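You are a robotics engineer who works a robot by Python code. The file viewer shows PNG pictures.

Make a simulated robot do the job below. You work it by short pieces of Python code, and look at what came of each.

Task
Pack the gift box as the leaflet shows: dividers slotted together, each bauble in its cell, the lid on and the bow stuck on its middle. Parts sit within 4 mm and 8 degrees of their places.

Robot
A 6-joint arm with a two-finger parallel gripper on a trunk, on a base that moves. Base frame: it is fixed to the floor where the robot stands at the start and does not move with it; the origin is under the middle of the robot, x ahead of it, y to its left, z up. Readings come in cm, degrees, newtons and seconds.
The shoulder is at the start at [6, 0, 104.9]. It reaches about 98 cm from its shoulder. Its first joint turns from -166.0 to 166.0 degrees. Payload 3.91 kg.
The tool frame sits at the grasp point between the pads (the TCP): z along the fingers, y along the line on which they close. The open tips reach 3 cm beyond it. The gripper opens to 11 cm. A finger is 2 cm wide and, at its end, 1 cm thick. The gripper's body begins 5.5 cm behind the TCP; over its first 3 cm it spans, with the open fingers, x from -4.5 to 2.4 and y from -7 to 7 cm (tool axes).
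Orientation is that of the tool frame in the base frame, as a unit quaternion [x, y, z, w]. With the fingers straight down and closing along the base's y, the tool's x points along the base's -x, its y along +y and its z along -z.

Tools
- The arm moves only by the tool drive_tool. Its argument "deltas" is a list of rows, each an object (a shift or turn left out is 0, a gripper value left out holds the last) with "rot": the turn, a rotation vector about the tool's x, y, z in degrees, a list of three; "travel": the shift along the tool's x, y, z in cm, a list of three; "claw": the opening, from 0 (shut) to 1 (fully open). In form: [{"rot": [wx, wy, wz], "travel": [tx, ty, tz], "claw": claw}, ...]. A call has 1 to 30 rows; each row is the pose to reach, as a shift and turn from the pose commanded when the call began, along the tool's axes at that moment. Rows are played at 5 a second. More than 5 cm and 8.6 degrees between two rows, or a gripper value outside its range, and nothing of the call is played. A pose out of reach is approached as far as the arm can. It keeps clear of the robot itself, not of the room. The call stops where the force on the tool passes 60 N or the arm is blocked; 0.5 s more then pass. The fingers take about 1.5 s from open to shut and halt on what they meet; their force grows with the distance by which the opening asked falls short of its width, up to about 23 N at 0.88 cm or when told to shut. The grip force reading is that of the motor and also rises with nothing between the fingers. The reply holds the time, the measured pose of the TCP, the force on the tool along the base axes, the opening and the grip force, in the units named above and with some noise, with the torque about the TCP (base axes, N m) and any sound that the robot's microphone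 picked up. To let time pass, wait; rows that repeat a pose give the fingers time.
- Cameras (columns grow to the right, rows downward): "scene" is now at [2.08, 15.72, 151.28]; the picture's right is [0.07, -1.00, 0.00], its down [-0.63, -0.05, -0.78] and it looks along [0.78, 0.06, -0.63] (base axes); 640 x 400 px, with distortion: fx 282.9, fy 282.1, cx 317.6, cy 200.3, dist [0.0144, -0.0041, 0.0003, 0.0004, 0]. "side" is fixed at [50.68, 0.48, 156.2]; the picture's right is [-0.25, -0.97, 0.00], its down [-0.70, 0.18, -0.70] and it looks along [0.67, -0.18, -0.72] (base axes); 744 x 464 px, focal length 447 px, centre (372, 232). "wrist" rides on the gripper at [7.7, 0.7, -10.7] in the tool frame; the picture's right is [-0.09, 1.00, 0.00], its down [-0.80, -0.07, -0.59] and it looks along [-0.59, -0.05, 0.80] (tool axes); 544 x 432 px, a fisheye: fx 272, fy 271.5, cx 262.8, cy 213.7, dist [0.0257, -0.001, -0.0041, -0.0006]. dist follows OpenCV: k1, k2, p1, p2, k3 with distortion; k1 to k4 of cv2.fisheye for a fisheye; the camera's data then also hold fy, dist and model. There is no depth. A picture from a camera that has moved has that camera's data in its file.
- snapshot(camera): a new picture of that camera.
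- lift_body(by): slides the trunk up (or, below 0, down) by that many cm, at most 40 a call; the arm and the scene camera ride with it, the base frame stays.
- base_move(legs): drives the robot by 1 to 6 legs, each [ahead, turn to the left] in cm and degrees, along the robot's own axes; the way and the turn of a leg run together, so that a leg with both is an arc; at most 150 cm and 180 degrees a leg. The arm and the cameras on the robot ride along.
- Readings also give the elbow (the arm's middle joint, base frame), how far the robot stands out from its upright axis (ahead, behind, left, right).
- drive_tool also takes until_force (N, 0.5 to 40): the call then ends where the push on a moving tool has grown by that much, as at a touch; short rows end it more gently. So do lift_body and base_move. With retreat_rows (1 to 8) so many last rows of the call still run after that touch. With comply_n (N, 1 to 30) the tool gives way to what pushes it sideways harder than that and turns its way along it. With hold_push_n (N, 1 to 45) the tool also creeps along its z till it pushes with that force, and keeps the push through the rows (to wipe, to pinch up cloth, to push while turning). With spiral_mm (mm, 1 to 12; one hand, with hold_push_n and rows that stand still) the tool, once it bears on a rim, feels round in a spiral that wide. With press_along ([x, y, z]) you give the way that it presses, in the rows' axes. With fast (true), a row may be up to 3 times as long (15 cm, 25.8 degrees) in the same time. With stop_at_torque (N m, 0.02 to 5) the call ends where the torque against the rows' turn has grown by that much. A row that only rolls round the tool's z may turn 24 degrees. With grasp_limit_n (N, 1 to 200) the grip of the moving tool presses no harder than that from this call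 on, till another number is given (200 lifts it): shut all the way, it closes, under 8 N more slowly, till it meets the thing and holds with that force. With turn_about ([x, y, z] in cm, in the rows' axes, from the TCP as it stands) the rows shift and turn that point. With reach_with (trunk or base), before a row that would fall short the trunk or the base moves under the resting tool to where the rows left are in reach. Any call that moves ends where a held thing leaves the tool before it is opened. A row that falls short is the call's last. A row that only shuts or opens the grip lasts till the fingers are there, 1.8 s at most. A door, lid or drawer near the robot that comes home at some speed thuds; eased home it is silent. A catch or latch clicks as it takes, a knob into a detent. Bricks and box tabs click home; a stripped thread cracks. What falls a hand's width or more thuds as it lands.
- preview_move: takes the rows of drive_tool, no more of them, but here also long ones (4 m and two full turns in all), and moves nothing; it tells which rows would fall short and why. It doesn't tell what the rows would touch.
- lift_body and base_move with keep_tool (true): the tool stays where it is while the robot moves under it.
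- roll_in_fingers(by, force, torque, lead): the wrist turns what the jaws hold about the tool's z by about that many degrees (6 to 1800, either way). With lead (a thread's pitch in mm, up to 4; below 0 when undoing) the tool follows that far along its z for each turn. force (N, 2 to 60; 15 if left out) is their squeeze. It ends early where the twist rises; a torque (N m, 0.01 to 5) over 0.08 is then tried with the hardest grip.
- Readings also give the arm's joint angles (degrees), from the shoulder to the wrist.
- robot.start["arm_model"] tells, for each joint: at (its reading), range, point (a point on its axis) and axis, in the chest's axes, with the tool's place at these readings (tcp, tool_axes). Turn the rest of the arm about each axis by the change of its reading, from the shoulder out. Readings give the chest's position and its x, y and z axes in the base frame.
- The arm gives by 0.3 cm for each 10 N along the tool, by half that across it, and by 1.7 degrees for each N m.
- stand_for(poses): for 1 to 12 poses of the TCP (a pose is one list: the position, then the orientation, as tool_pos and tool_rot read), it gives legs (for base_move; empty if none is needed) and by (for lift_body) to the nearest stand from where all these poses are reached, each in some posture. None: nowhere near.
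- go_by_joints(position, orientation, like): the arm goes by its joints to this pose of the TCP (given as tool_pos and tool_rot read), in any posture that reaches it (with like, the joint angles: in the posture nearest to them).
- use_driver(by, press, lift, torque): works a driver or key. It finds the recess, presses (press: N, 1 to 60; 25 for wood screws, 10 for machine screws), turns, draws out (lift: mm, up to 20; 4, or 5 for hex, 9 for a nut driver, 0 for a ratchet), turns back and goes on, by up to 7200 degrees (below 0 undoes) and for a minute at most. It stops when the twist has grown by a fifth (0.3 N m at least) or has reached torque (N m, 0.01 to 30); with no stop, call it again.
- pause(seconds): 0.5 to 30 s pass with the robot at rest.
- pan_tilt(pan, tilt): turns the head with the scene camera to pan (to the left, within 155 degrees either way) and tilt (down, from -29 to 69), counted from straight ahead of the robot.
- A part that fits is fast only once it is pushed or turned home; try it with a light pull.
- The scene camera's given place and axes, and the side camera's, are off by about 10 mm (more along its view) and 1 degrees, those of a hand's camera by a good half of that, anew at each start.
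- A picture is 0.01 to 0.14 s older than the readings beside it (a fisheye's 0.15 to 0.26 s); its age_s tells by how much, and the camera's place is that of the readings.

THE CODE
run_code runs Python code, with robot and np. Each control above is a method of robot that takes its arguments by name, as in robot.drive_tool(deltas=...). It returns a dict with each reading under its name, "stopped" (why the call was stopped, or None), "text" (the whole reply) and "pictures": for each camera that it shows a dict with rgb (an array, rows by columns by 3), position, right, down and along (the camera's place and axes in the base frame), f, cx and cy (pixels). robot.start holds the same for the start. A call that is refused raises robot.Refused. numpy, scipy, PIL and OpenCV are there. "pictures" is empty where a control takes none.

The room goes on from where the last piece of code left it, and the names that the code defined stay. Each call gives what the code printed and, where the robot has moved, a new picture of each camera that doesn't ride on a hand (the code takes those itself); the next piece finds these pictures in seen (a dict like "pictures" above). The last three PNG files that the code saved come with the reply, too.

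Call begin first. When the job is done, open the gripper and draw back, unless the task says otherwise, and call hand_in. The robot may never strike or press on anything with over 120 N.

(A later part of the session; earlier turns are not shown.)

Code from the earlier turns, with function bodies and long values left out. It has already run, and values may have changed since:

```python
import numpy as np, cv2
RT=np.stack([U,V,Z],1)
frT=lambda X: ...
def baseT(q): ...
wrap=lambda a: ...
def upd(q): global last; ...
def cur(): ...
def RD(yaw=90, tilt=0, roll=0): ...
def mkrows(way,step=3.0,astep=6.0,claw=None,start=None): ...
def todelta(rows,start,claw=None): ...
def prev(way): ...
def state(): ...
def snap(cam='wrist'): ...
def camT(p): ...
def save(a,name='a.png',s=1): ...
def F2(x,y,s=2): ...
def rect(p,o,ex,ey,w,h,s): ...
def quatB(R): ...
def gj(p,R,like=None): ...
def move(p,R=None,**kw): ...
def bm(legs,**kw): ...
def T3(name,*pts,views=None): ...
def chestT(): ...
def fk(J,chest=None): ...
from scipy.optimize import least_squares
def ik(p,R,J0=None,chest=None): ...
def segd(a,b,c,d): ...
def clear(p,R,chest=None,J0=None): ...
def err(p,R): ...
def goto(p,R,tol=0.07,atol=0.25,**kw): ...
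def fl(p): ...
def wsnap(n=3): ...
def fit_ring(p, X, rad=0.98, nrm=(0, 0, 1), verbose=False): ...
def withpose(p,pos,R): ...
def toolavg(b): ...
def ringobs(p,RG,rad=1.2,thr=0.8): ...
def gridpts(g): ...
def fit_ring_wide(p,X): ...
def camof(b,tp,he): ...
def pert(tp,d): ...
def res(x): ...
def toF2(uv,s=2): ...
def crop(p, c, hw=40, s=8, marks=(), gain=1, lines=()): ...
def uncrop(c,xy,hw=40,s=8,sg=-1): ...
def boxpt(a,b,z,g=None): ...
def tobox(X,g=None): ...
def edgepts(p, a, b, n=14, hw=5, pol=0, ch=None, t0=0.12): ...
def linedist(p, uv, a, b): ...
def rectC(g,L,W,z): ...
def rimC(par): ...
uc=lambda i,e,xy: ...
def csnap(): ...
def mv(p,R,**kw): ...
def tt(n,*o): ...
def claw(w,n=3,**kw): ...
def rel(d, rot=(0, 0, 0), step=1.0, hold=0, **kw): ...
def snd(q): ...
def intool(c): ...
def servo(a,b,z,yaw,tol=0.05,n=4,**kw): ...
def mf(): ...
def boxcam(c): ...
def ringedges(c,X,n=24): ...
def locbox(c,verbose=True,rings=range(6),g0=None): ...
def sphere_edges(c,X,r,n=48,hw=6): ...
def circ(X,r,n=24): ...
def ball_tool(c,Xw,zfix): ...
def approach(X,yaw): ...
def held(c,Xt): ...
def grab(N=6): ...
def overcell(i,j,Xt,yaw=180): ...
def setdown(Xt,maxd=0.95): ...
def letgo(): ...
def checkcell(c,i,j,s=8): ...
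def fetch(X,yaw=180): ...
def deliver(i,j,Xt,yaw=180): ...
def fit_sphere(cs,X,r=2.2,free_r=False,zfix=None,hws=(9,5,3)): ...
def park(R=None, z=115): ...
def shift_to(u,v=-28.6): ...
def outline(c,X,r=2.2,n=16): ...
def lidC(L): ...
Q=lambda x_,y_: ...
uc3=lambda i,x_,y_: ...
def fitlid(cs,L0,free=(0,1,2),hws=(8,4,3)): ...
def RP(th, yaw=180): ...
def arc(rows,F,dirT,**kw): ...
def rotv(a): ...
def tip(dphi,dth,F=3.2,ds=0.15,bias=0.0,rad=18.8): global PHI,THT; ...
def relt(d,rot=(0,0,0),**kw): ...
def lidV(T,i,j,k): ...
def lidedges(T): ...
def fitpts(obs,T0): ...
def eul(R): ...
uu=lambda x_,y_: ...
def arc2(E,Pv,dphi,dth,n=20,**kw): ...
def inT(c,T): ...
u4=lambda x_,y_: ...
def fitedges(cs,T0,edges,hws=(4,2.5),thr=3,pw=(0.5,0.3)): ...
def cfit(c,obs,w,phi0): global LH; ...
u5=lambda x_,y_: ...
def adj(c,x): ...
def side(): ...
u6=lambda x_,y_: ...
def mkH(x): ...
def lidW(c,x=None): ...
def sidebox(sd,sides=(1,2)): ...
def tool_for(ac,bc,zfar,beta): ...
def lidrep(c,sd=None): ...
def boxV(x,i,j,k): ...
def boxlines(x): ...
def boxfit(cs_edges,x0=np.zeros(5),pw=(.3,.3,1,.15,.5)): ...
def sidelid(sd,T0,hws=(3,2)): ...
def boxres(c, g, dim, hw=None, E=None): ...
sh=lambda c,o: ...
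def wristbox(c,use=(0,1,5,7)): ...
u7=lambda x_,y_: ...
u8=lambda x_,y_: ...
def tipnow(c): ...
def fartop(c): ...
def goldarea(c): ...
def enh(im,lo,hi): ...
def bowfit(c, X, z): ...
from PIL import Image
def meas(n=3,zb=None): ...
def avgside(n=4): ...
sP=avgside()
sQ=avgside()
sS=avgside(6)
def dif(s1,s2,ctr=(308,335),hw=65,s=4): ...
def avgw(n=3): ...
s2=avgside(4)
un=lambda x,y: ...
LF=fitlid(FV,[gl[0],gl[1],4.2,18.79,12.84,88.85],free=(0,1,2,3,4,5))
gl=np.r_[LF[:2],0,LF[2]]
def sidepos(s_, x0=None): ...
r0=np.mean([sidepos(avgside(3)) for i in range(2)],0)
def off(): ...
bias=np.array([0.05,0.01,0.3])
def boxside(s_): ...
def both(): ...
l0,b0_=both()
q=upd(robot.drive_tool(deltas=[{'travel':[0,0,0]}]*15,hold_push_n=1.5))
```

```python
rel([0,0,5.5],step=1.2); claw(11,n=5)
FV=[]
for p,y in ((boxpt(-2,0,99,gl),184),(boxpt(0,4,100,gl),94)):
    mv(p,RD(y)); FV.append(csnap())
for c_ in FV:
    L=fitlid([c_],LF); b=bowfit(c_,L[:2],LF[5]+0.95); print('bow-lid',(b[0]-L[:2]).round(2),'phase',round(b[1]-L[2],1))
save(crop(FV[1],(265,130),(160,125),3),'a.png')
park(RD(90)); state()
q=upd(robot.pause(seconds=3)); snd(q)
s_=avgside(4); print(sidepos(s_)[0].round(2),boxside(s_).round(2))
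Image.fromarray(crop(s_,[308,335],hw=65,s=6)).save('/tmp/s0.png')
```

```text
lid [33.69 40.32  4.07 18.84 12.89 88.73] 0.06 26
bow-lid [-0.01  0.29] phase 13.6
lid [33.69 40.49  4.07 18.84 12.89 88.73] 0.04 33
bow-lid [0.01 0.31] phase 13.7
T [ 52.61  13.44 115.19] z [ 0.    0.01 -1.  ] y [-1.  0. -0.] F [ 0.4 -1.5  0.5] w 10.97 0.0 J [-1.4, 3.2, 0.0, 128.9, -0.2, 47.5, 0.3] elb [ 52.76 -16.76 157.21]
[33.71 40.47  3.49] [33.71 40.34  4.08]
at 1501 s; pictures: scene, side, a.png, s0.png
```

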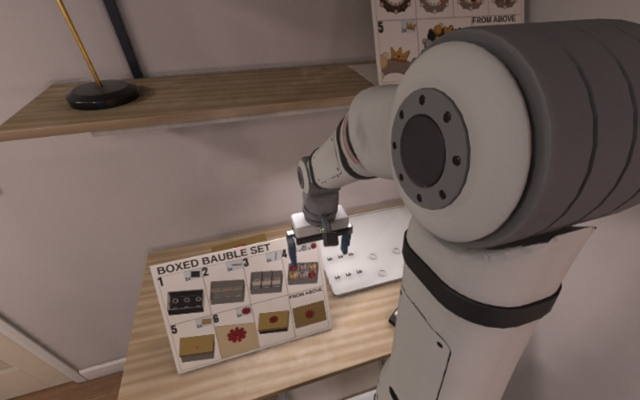

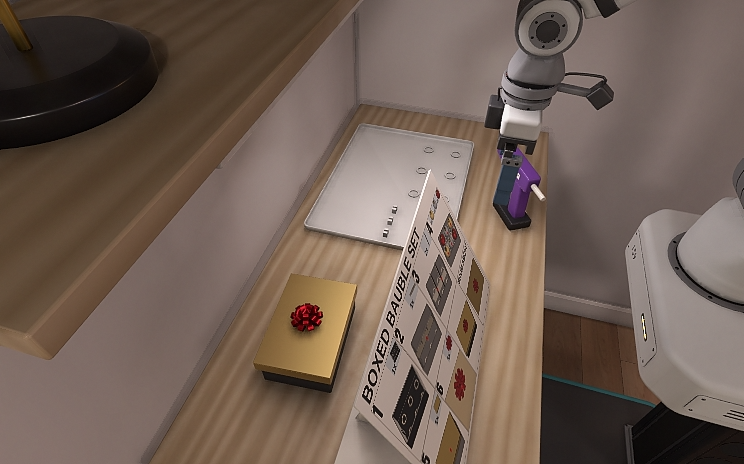

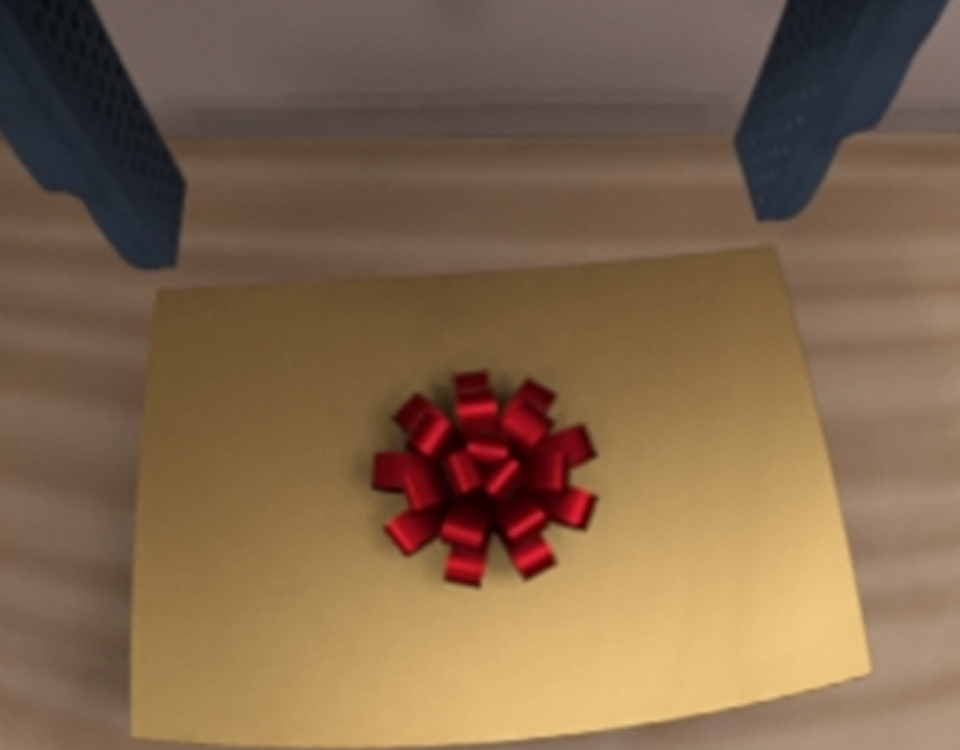

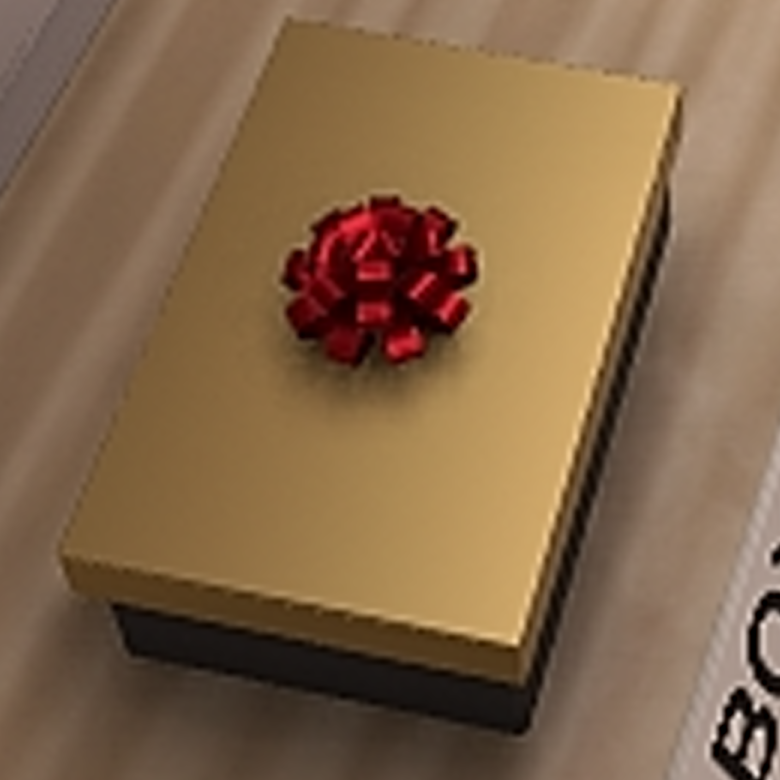

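```python
Rv=RD(187.7)
mv([70,14,112],RD(90)); mv([68,42,103],RD(90),via=[([70,30,107],RD(90))]); mv([45,42,100],RD(140)); claw(7.2,n=4)
mv([33.7,40.7,96],Rv,step=1.5); mv([33.7,40.7,92.35],Rv,step=0.8)
for i in range(4):
    c=csnap(); p=c['tool'][0]; b=bowfit(c,p[:2],89.75); e=b[0]-p[:2]-[0.03,0]; print(p.round(2),b[0].round(2),e.round(2))
    if abs(e[1])<0.04 and abs(e[0])<0.12: break
    rel([e[0]*.7,e[1]*.7,0],hold=1)
both()
claw(6.1,n=3); claw(0,n=9,grasp_limit_n=4); state(); both()
f0=mf(); s1=avgside(4); w1=avgw(); z0=w1['tool'][0][2]; print(f0,z0)
for i in range(6):
    q=rel([0,0,0.06],hold=1); snd(q)
    f=mf(); p=csnap()['tool'][0]; print(i,p.round(2),round(p[2]-z0,2),f.round(2))
    if f[2]<-2 or p[2]-z0>0.15: break
print(np.array(upd(robot.pause(seconds=4))['mean force'])@RT)
s2=avgside(4); w2=avgw()
q=upd(robot.drive_tool(deltas=[{'travel':[0,0,0.04*i]} for i in range(1,14)],until_force=2)); print(q['stopped']); snd(q); print(mf()); state()
Image.fromarray(dif(s1,s2,s=6)).save('/tmp/s0.png')
Image.fromarray(dif(w1,w2,ctr=(272,130),hw=(140,125),s=2.5)).save('/tmp/w0.png')
```

```text
[33.72 40.68 92.27] [33.74 40.6 ] [-0.01 -0.07]
[33.6  40.74 92.23] [33.65 40.75] [0.01 0.01]
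lid [33.73 40.47  4.02] box [33.71 40.34  4.08] d [ 0.01  0.12 -0.06]
T [33.66 40.64 92.3 ] z [-0.01  0.   -1.  ] y [ 0.13 -0.99 -0.  ] F [0.22 0.01 1.3 ] w 5.51 4.3 J [-17.9, 59.3, 0.0, 73.3, 0.4, 47.3, -81.5] elb [ 42.13  12.12 134.97]
lid [33.72 40.45  4.  ] box [33.71 40.34  4.08] d [ 0.01  0.11 -0.08]
[-0.03 -0.5   0.83] 92.26911630032185
0 [33.72 40.61 92.27] -0.0 [-0.01 -0.33  0.9 ]
1 [33.76 40.7  92.35] 0.08 [ 0.02  0.12 -0.48]
2 [33.76 40.7  92.34] 0.07 [ 0.06 -0.31 -0.79]
3 [33.76 40.72 92.51] 0.24 [ 0.03  0.1  -0.46]
[-0.08 -0.06 -0.51]
stopped in row 10: the force on the tool changed by as much as was asked; the commanded pose now lies on the row's line, as far along as the tool got
[ 0.   -0.38  1.17]
T [33.67 40.57 92.34] z [-0.01  0.   -1.  ] y [ 0.13 -0.99 -0.  ] F [-0.13 -1.58  1.7 ] w 5.51 4.6 J [-17.9, 59.2, 0.0, 73.4, 0.4, 47.1, -81.4] elb [ 42.16  12.16 135.01]
at 1543 s; pictures: scene, side, s0.png, w0.png
```

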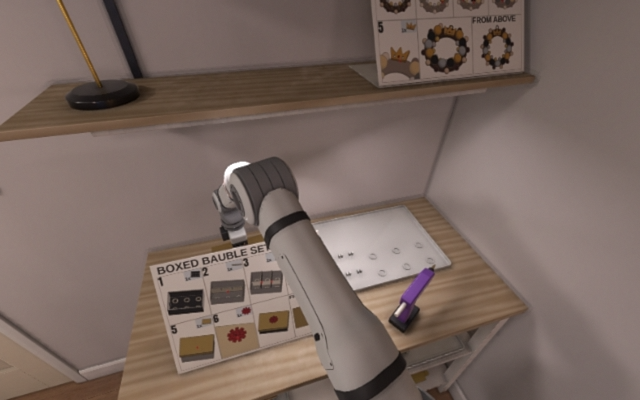

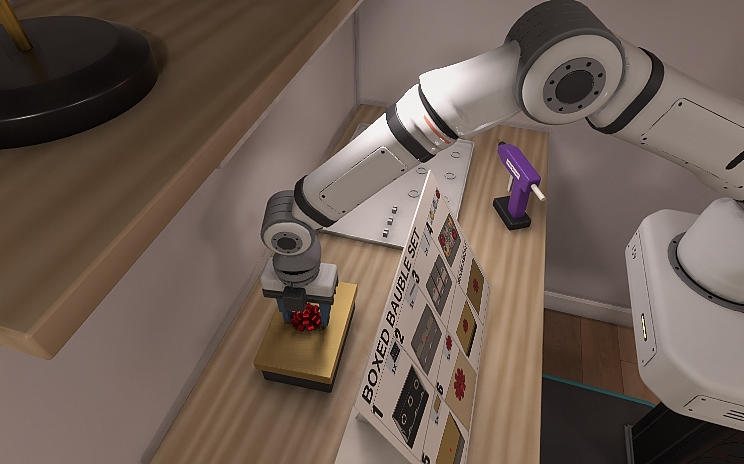

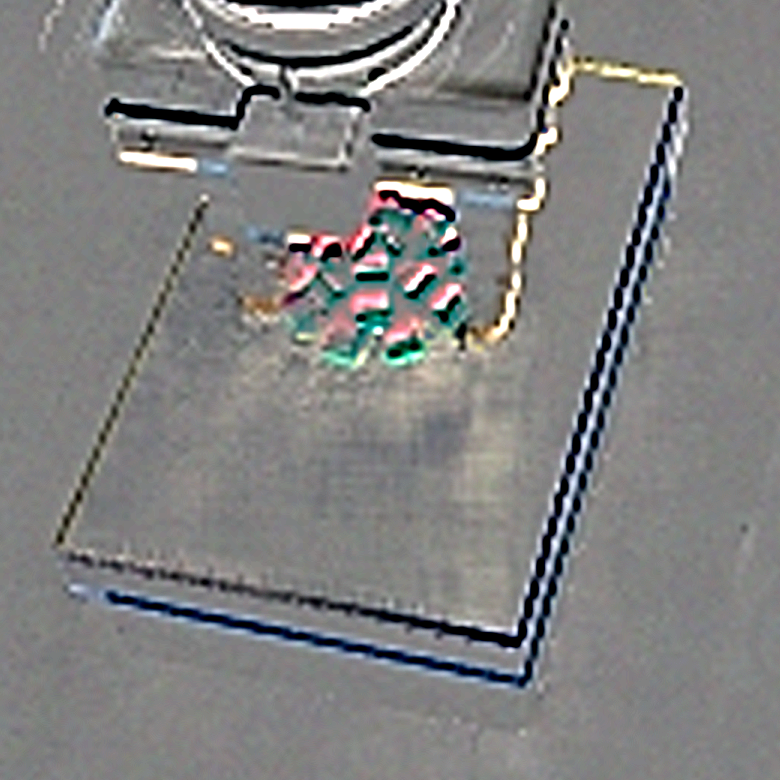

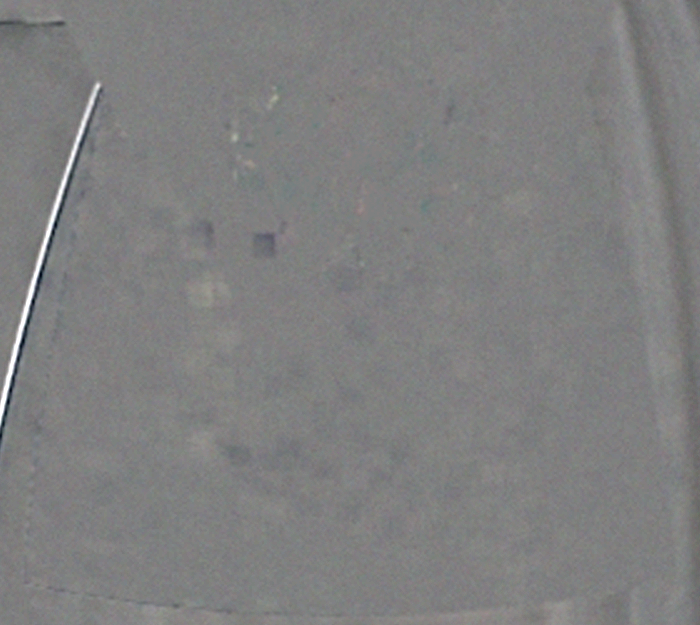

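```python
for i in range(7):
    l,b=both(); e=np.array([0.04,0.04])-(l-b)[:2]; e[1]*=1.3
    if abs(e[1])<0.035 and abs(e[0])<0.06: break
    d=np.clip(e*0.6,-0.04,0.04); q=rel([d[0],d[1],0],hold=1); snd(q); print('   move',d.round(2),mf().round(1))
q=upd(robot.drive_tool(deltas=[{'travel':[0,0,0]}]*20,hold_push_n=5)); snd(q); print(mf()); both()
c=csnap(); L=fitlid([c],LF); b=bowfit(c,L[:2],LF[5]+0.97); print('bow-lid',(b[0]-L[:2]).round(2))
q=claw(7.5,n=6); snd(q); print(mf()); both()
rel([0,0,1],step=0.3); rel([0,0,5],step=1.2); claw(11,n=4)
FV=[]
for p,y in ((boxpt(-2,0,99,gl),184),(boxpt(0,4,100,gl),94),(boxpt(3,0,99,gl),4)):
    mv(p,RD(y)); FV.append(csnap())
for c_ in FV:
    L=fitlid([c_],LF); b=bowfit(c_,L[:2],LF[5]+1.0); print('bow-lid',(b[0]-L[:2]).round(2),'phase',round(b[1]-L[2],1))
both()
```

```text
lid [33.73 40.45  3.98] box [33.71 40.35  4.09] d [ 0.02  0.1  -0.1 ]
   move [ 0.01 -0.04] [-0.1 -0.5  1.4]
lid [33.73 40.45  3.98] box [33.71 40.35  4.09] d [ 0.02  0.1  -0.1 ]
   move [ 0.01 -0.04] [-0.5 -0.3  0.6]
lid [33.82 40.37  3.92] box [33.72 40.33  4.08] d [ 0.1   0.04 -0.16]
[ 0.06 -0.54  4.24]
lid [33.8  40.39  3.95] box [33.72 40.34  4.08] d [ 0.08  0.04 -0.13]
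lid [33.83 40.26  3.94 18.84 12.89 88.73] 0.08 24
bow-lid [-0.21  0.29]
[-0.16 -0.38  0.  ]
lid [33.8  40.39  3.96] box [33.71 40.35  4.08] d [ 0.08  0.04 -0.12]
lid [33.75 40.31  4.08 18.84 12.89 88.73] 0.05 27
bow-lid [-0.03  0.3 ] phase 13.6
lid [33.87 40.39  3.99 18.84 12.89 88.73] 0.03 36
bow-lid [-0.04  0.3 ] phase 13.7
lid [33.83 40.38  3.91 18.84 12.89 88.73] 0.06 28
bow-lid [-0.02  0.28] phase 13.9
lid [33.84 40.41  3.76] box [33.71 40.35  4.08] d [ 0.12  0.06 -0.32]
at 1570 s; pictures: scene, side
```

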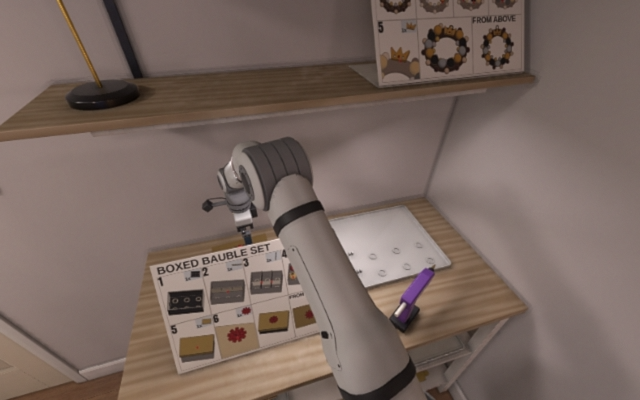

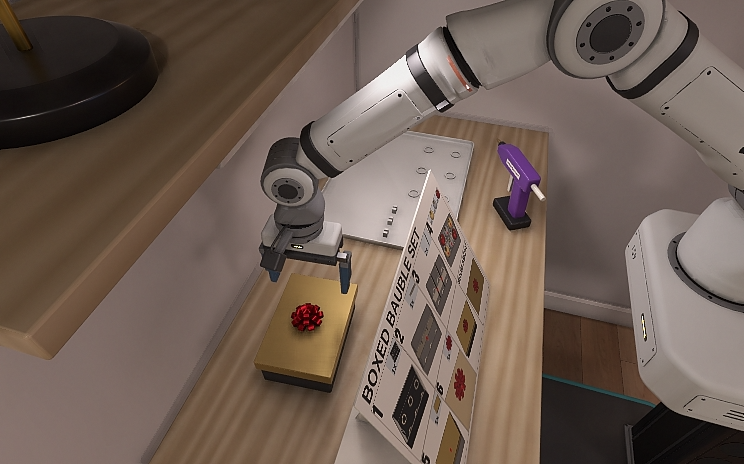

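```python
mv(boxpt(3,2,101,gl),RD(90)); park(RD(90)); state()
q=upd(robot.pause(seconds=3)); snd(q)
s_=avgside(4); print(sidepos(s_)[0].round(2),boxside(s_).round(2))
Image.fromarray(crop(s_,[308,335],hw=65,s=6)).save('/tmp/s0.png')
```

```text
T [ 52.6   13.13 114.87] z [-0.   -0.01 -1.  ] y [-1.   -0.01  0.  ] F [ 0.5  -0.06  0.1 ] w 10.99 0.1 J [-1.3, 3.4, 0.0, 129.1, 0.0, 47.8, -0.3] elb [ 52.55 -16.62 157.6 ]
[33.8  40.41  3.34] [33.72 40.35  4.08]
at 1588 s; pictures: scene, side, s0.png
```

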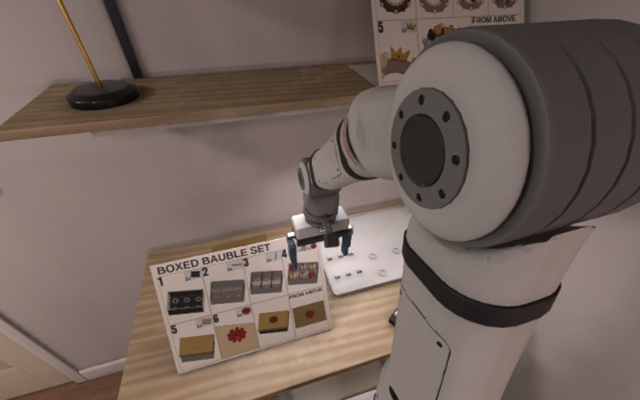

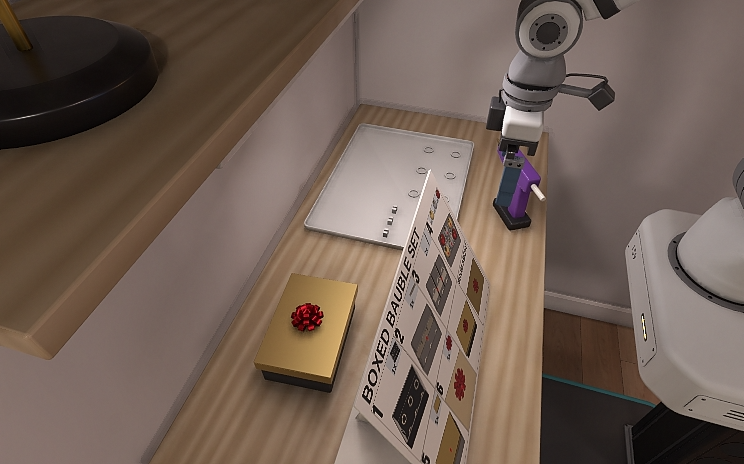

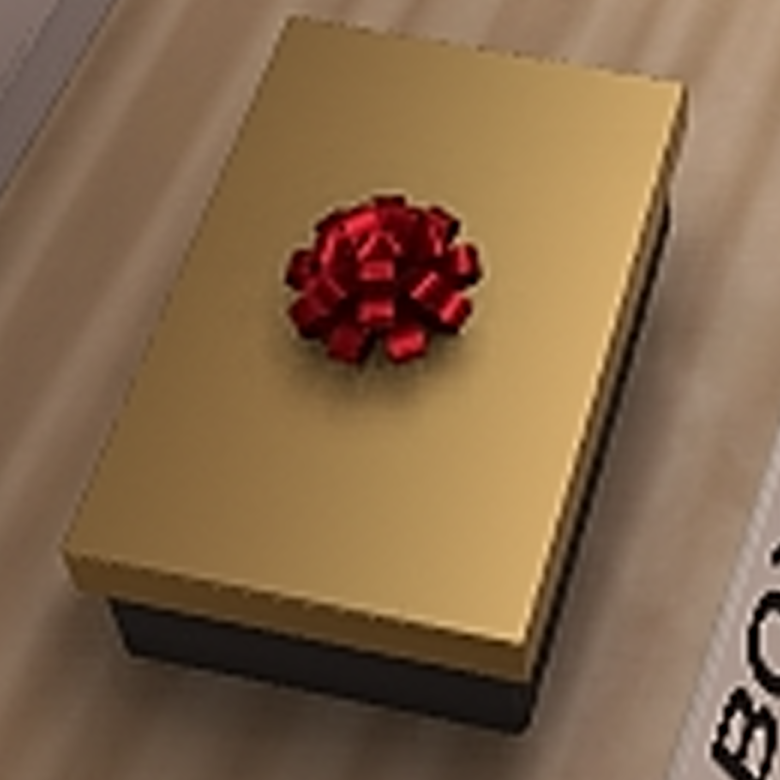

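Request:
hand_in()

```text
Handed in.
```

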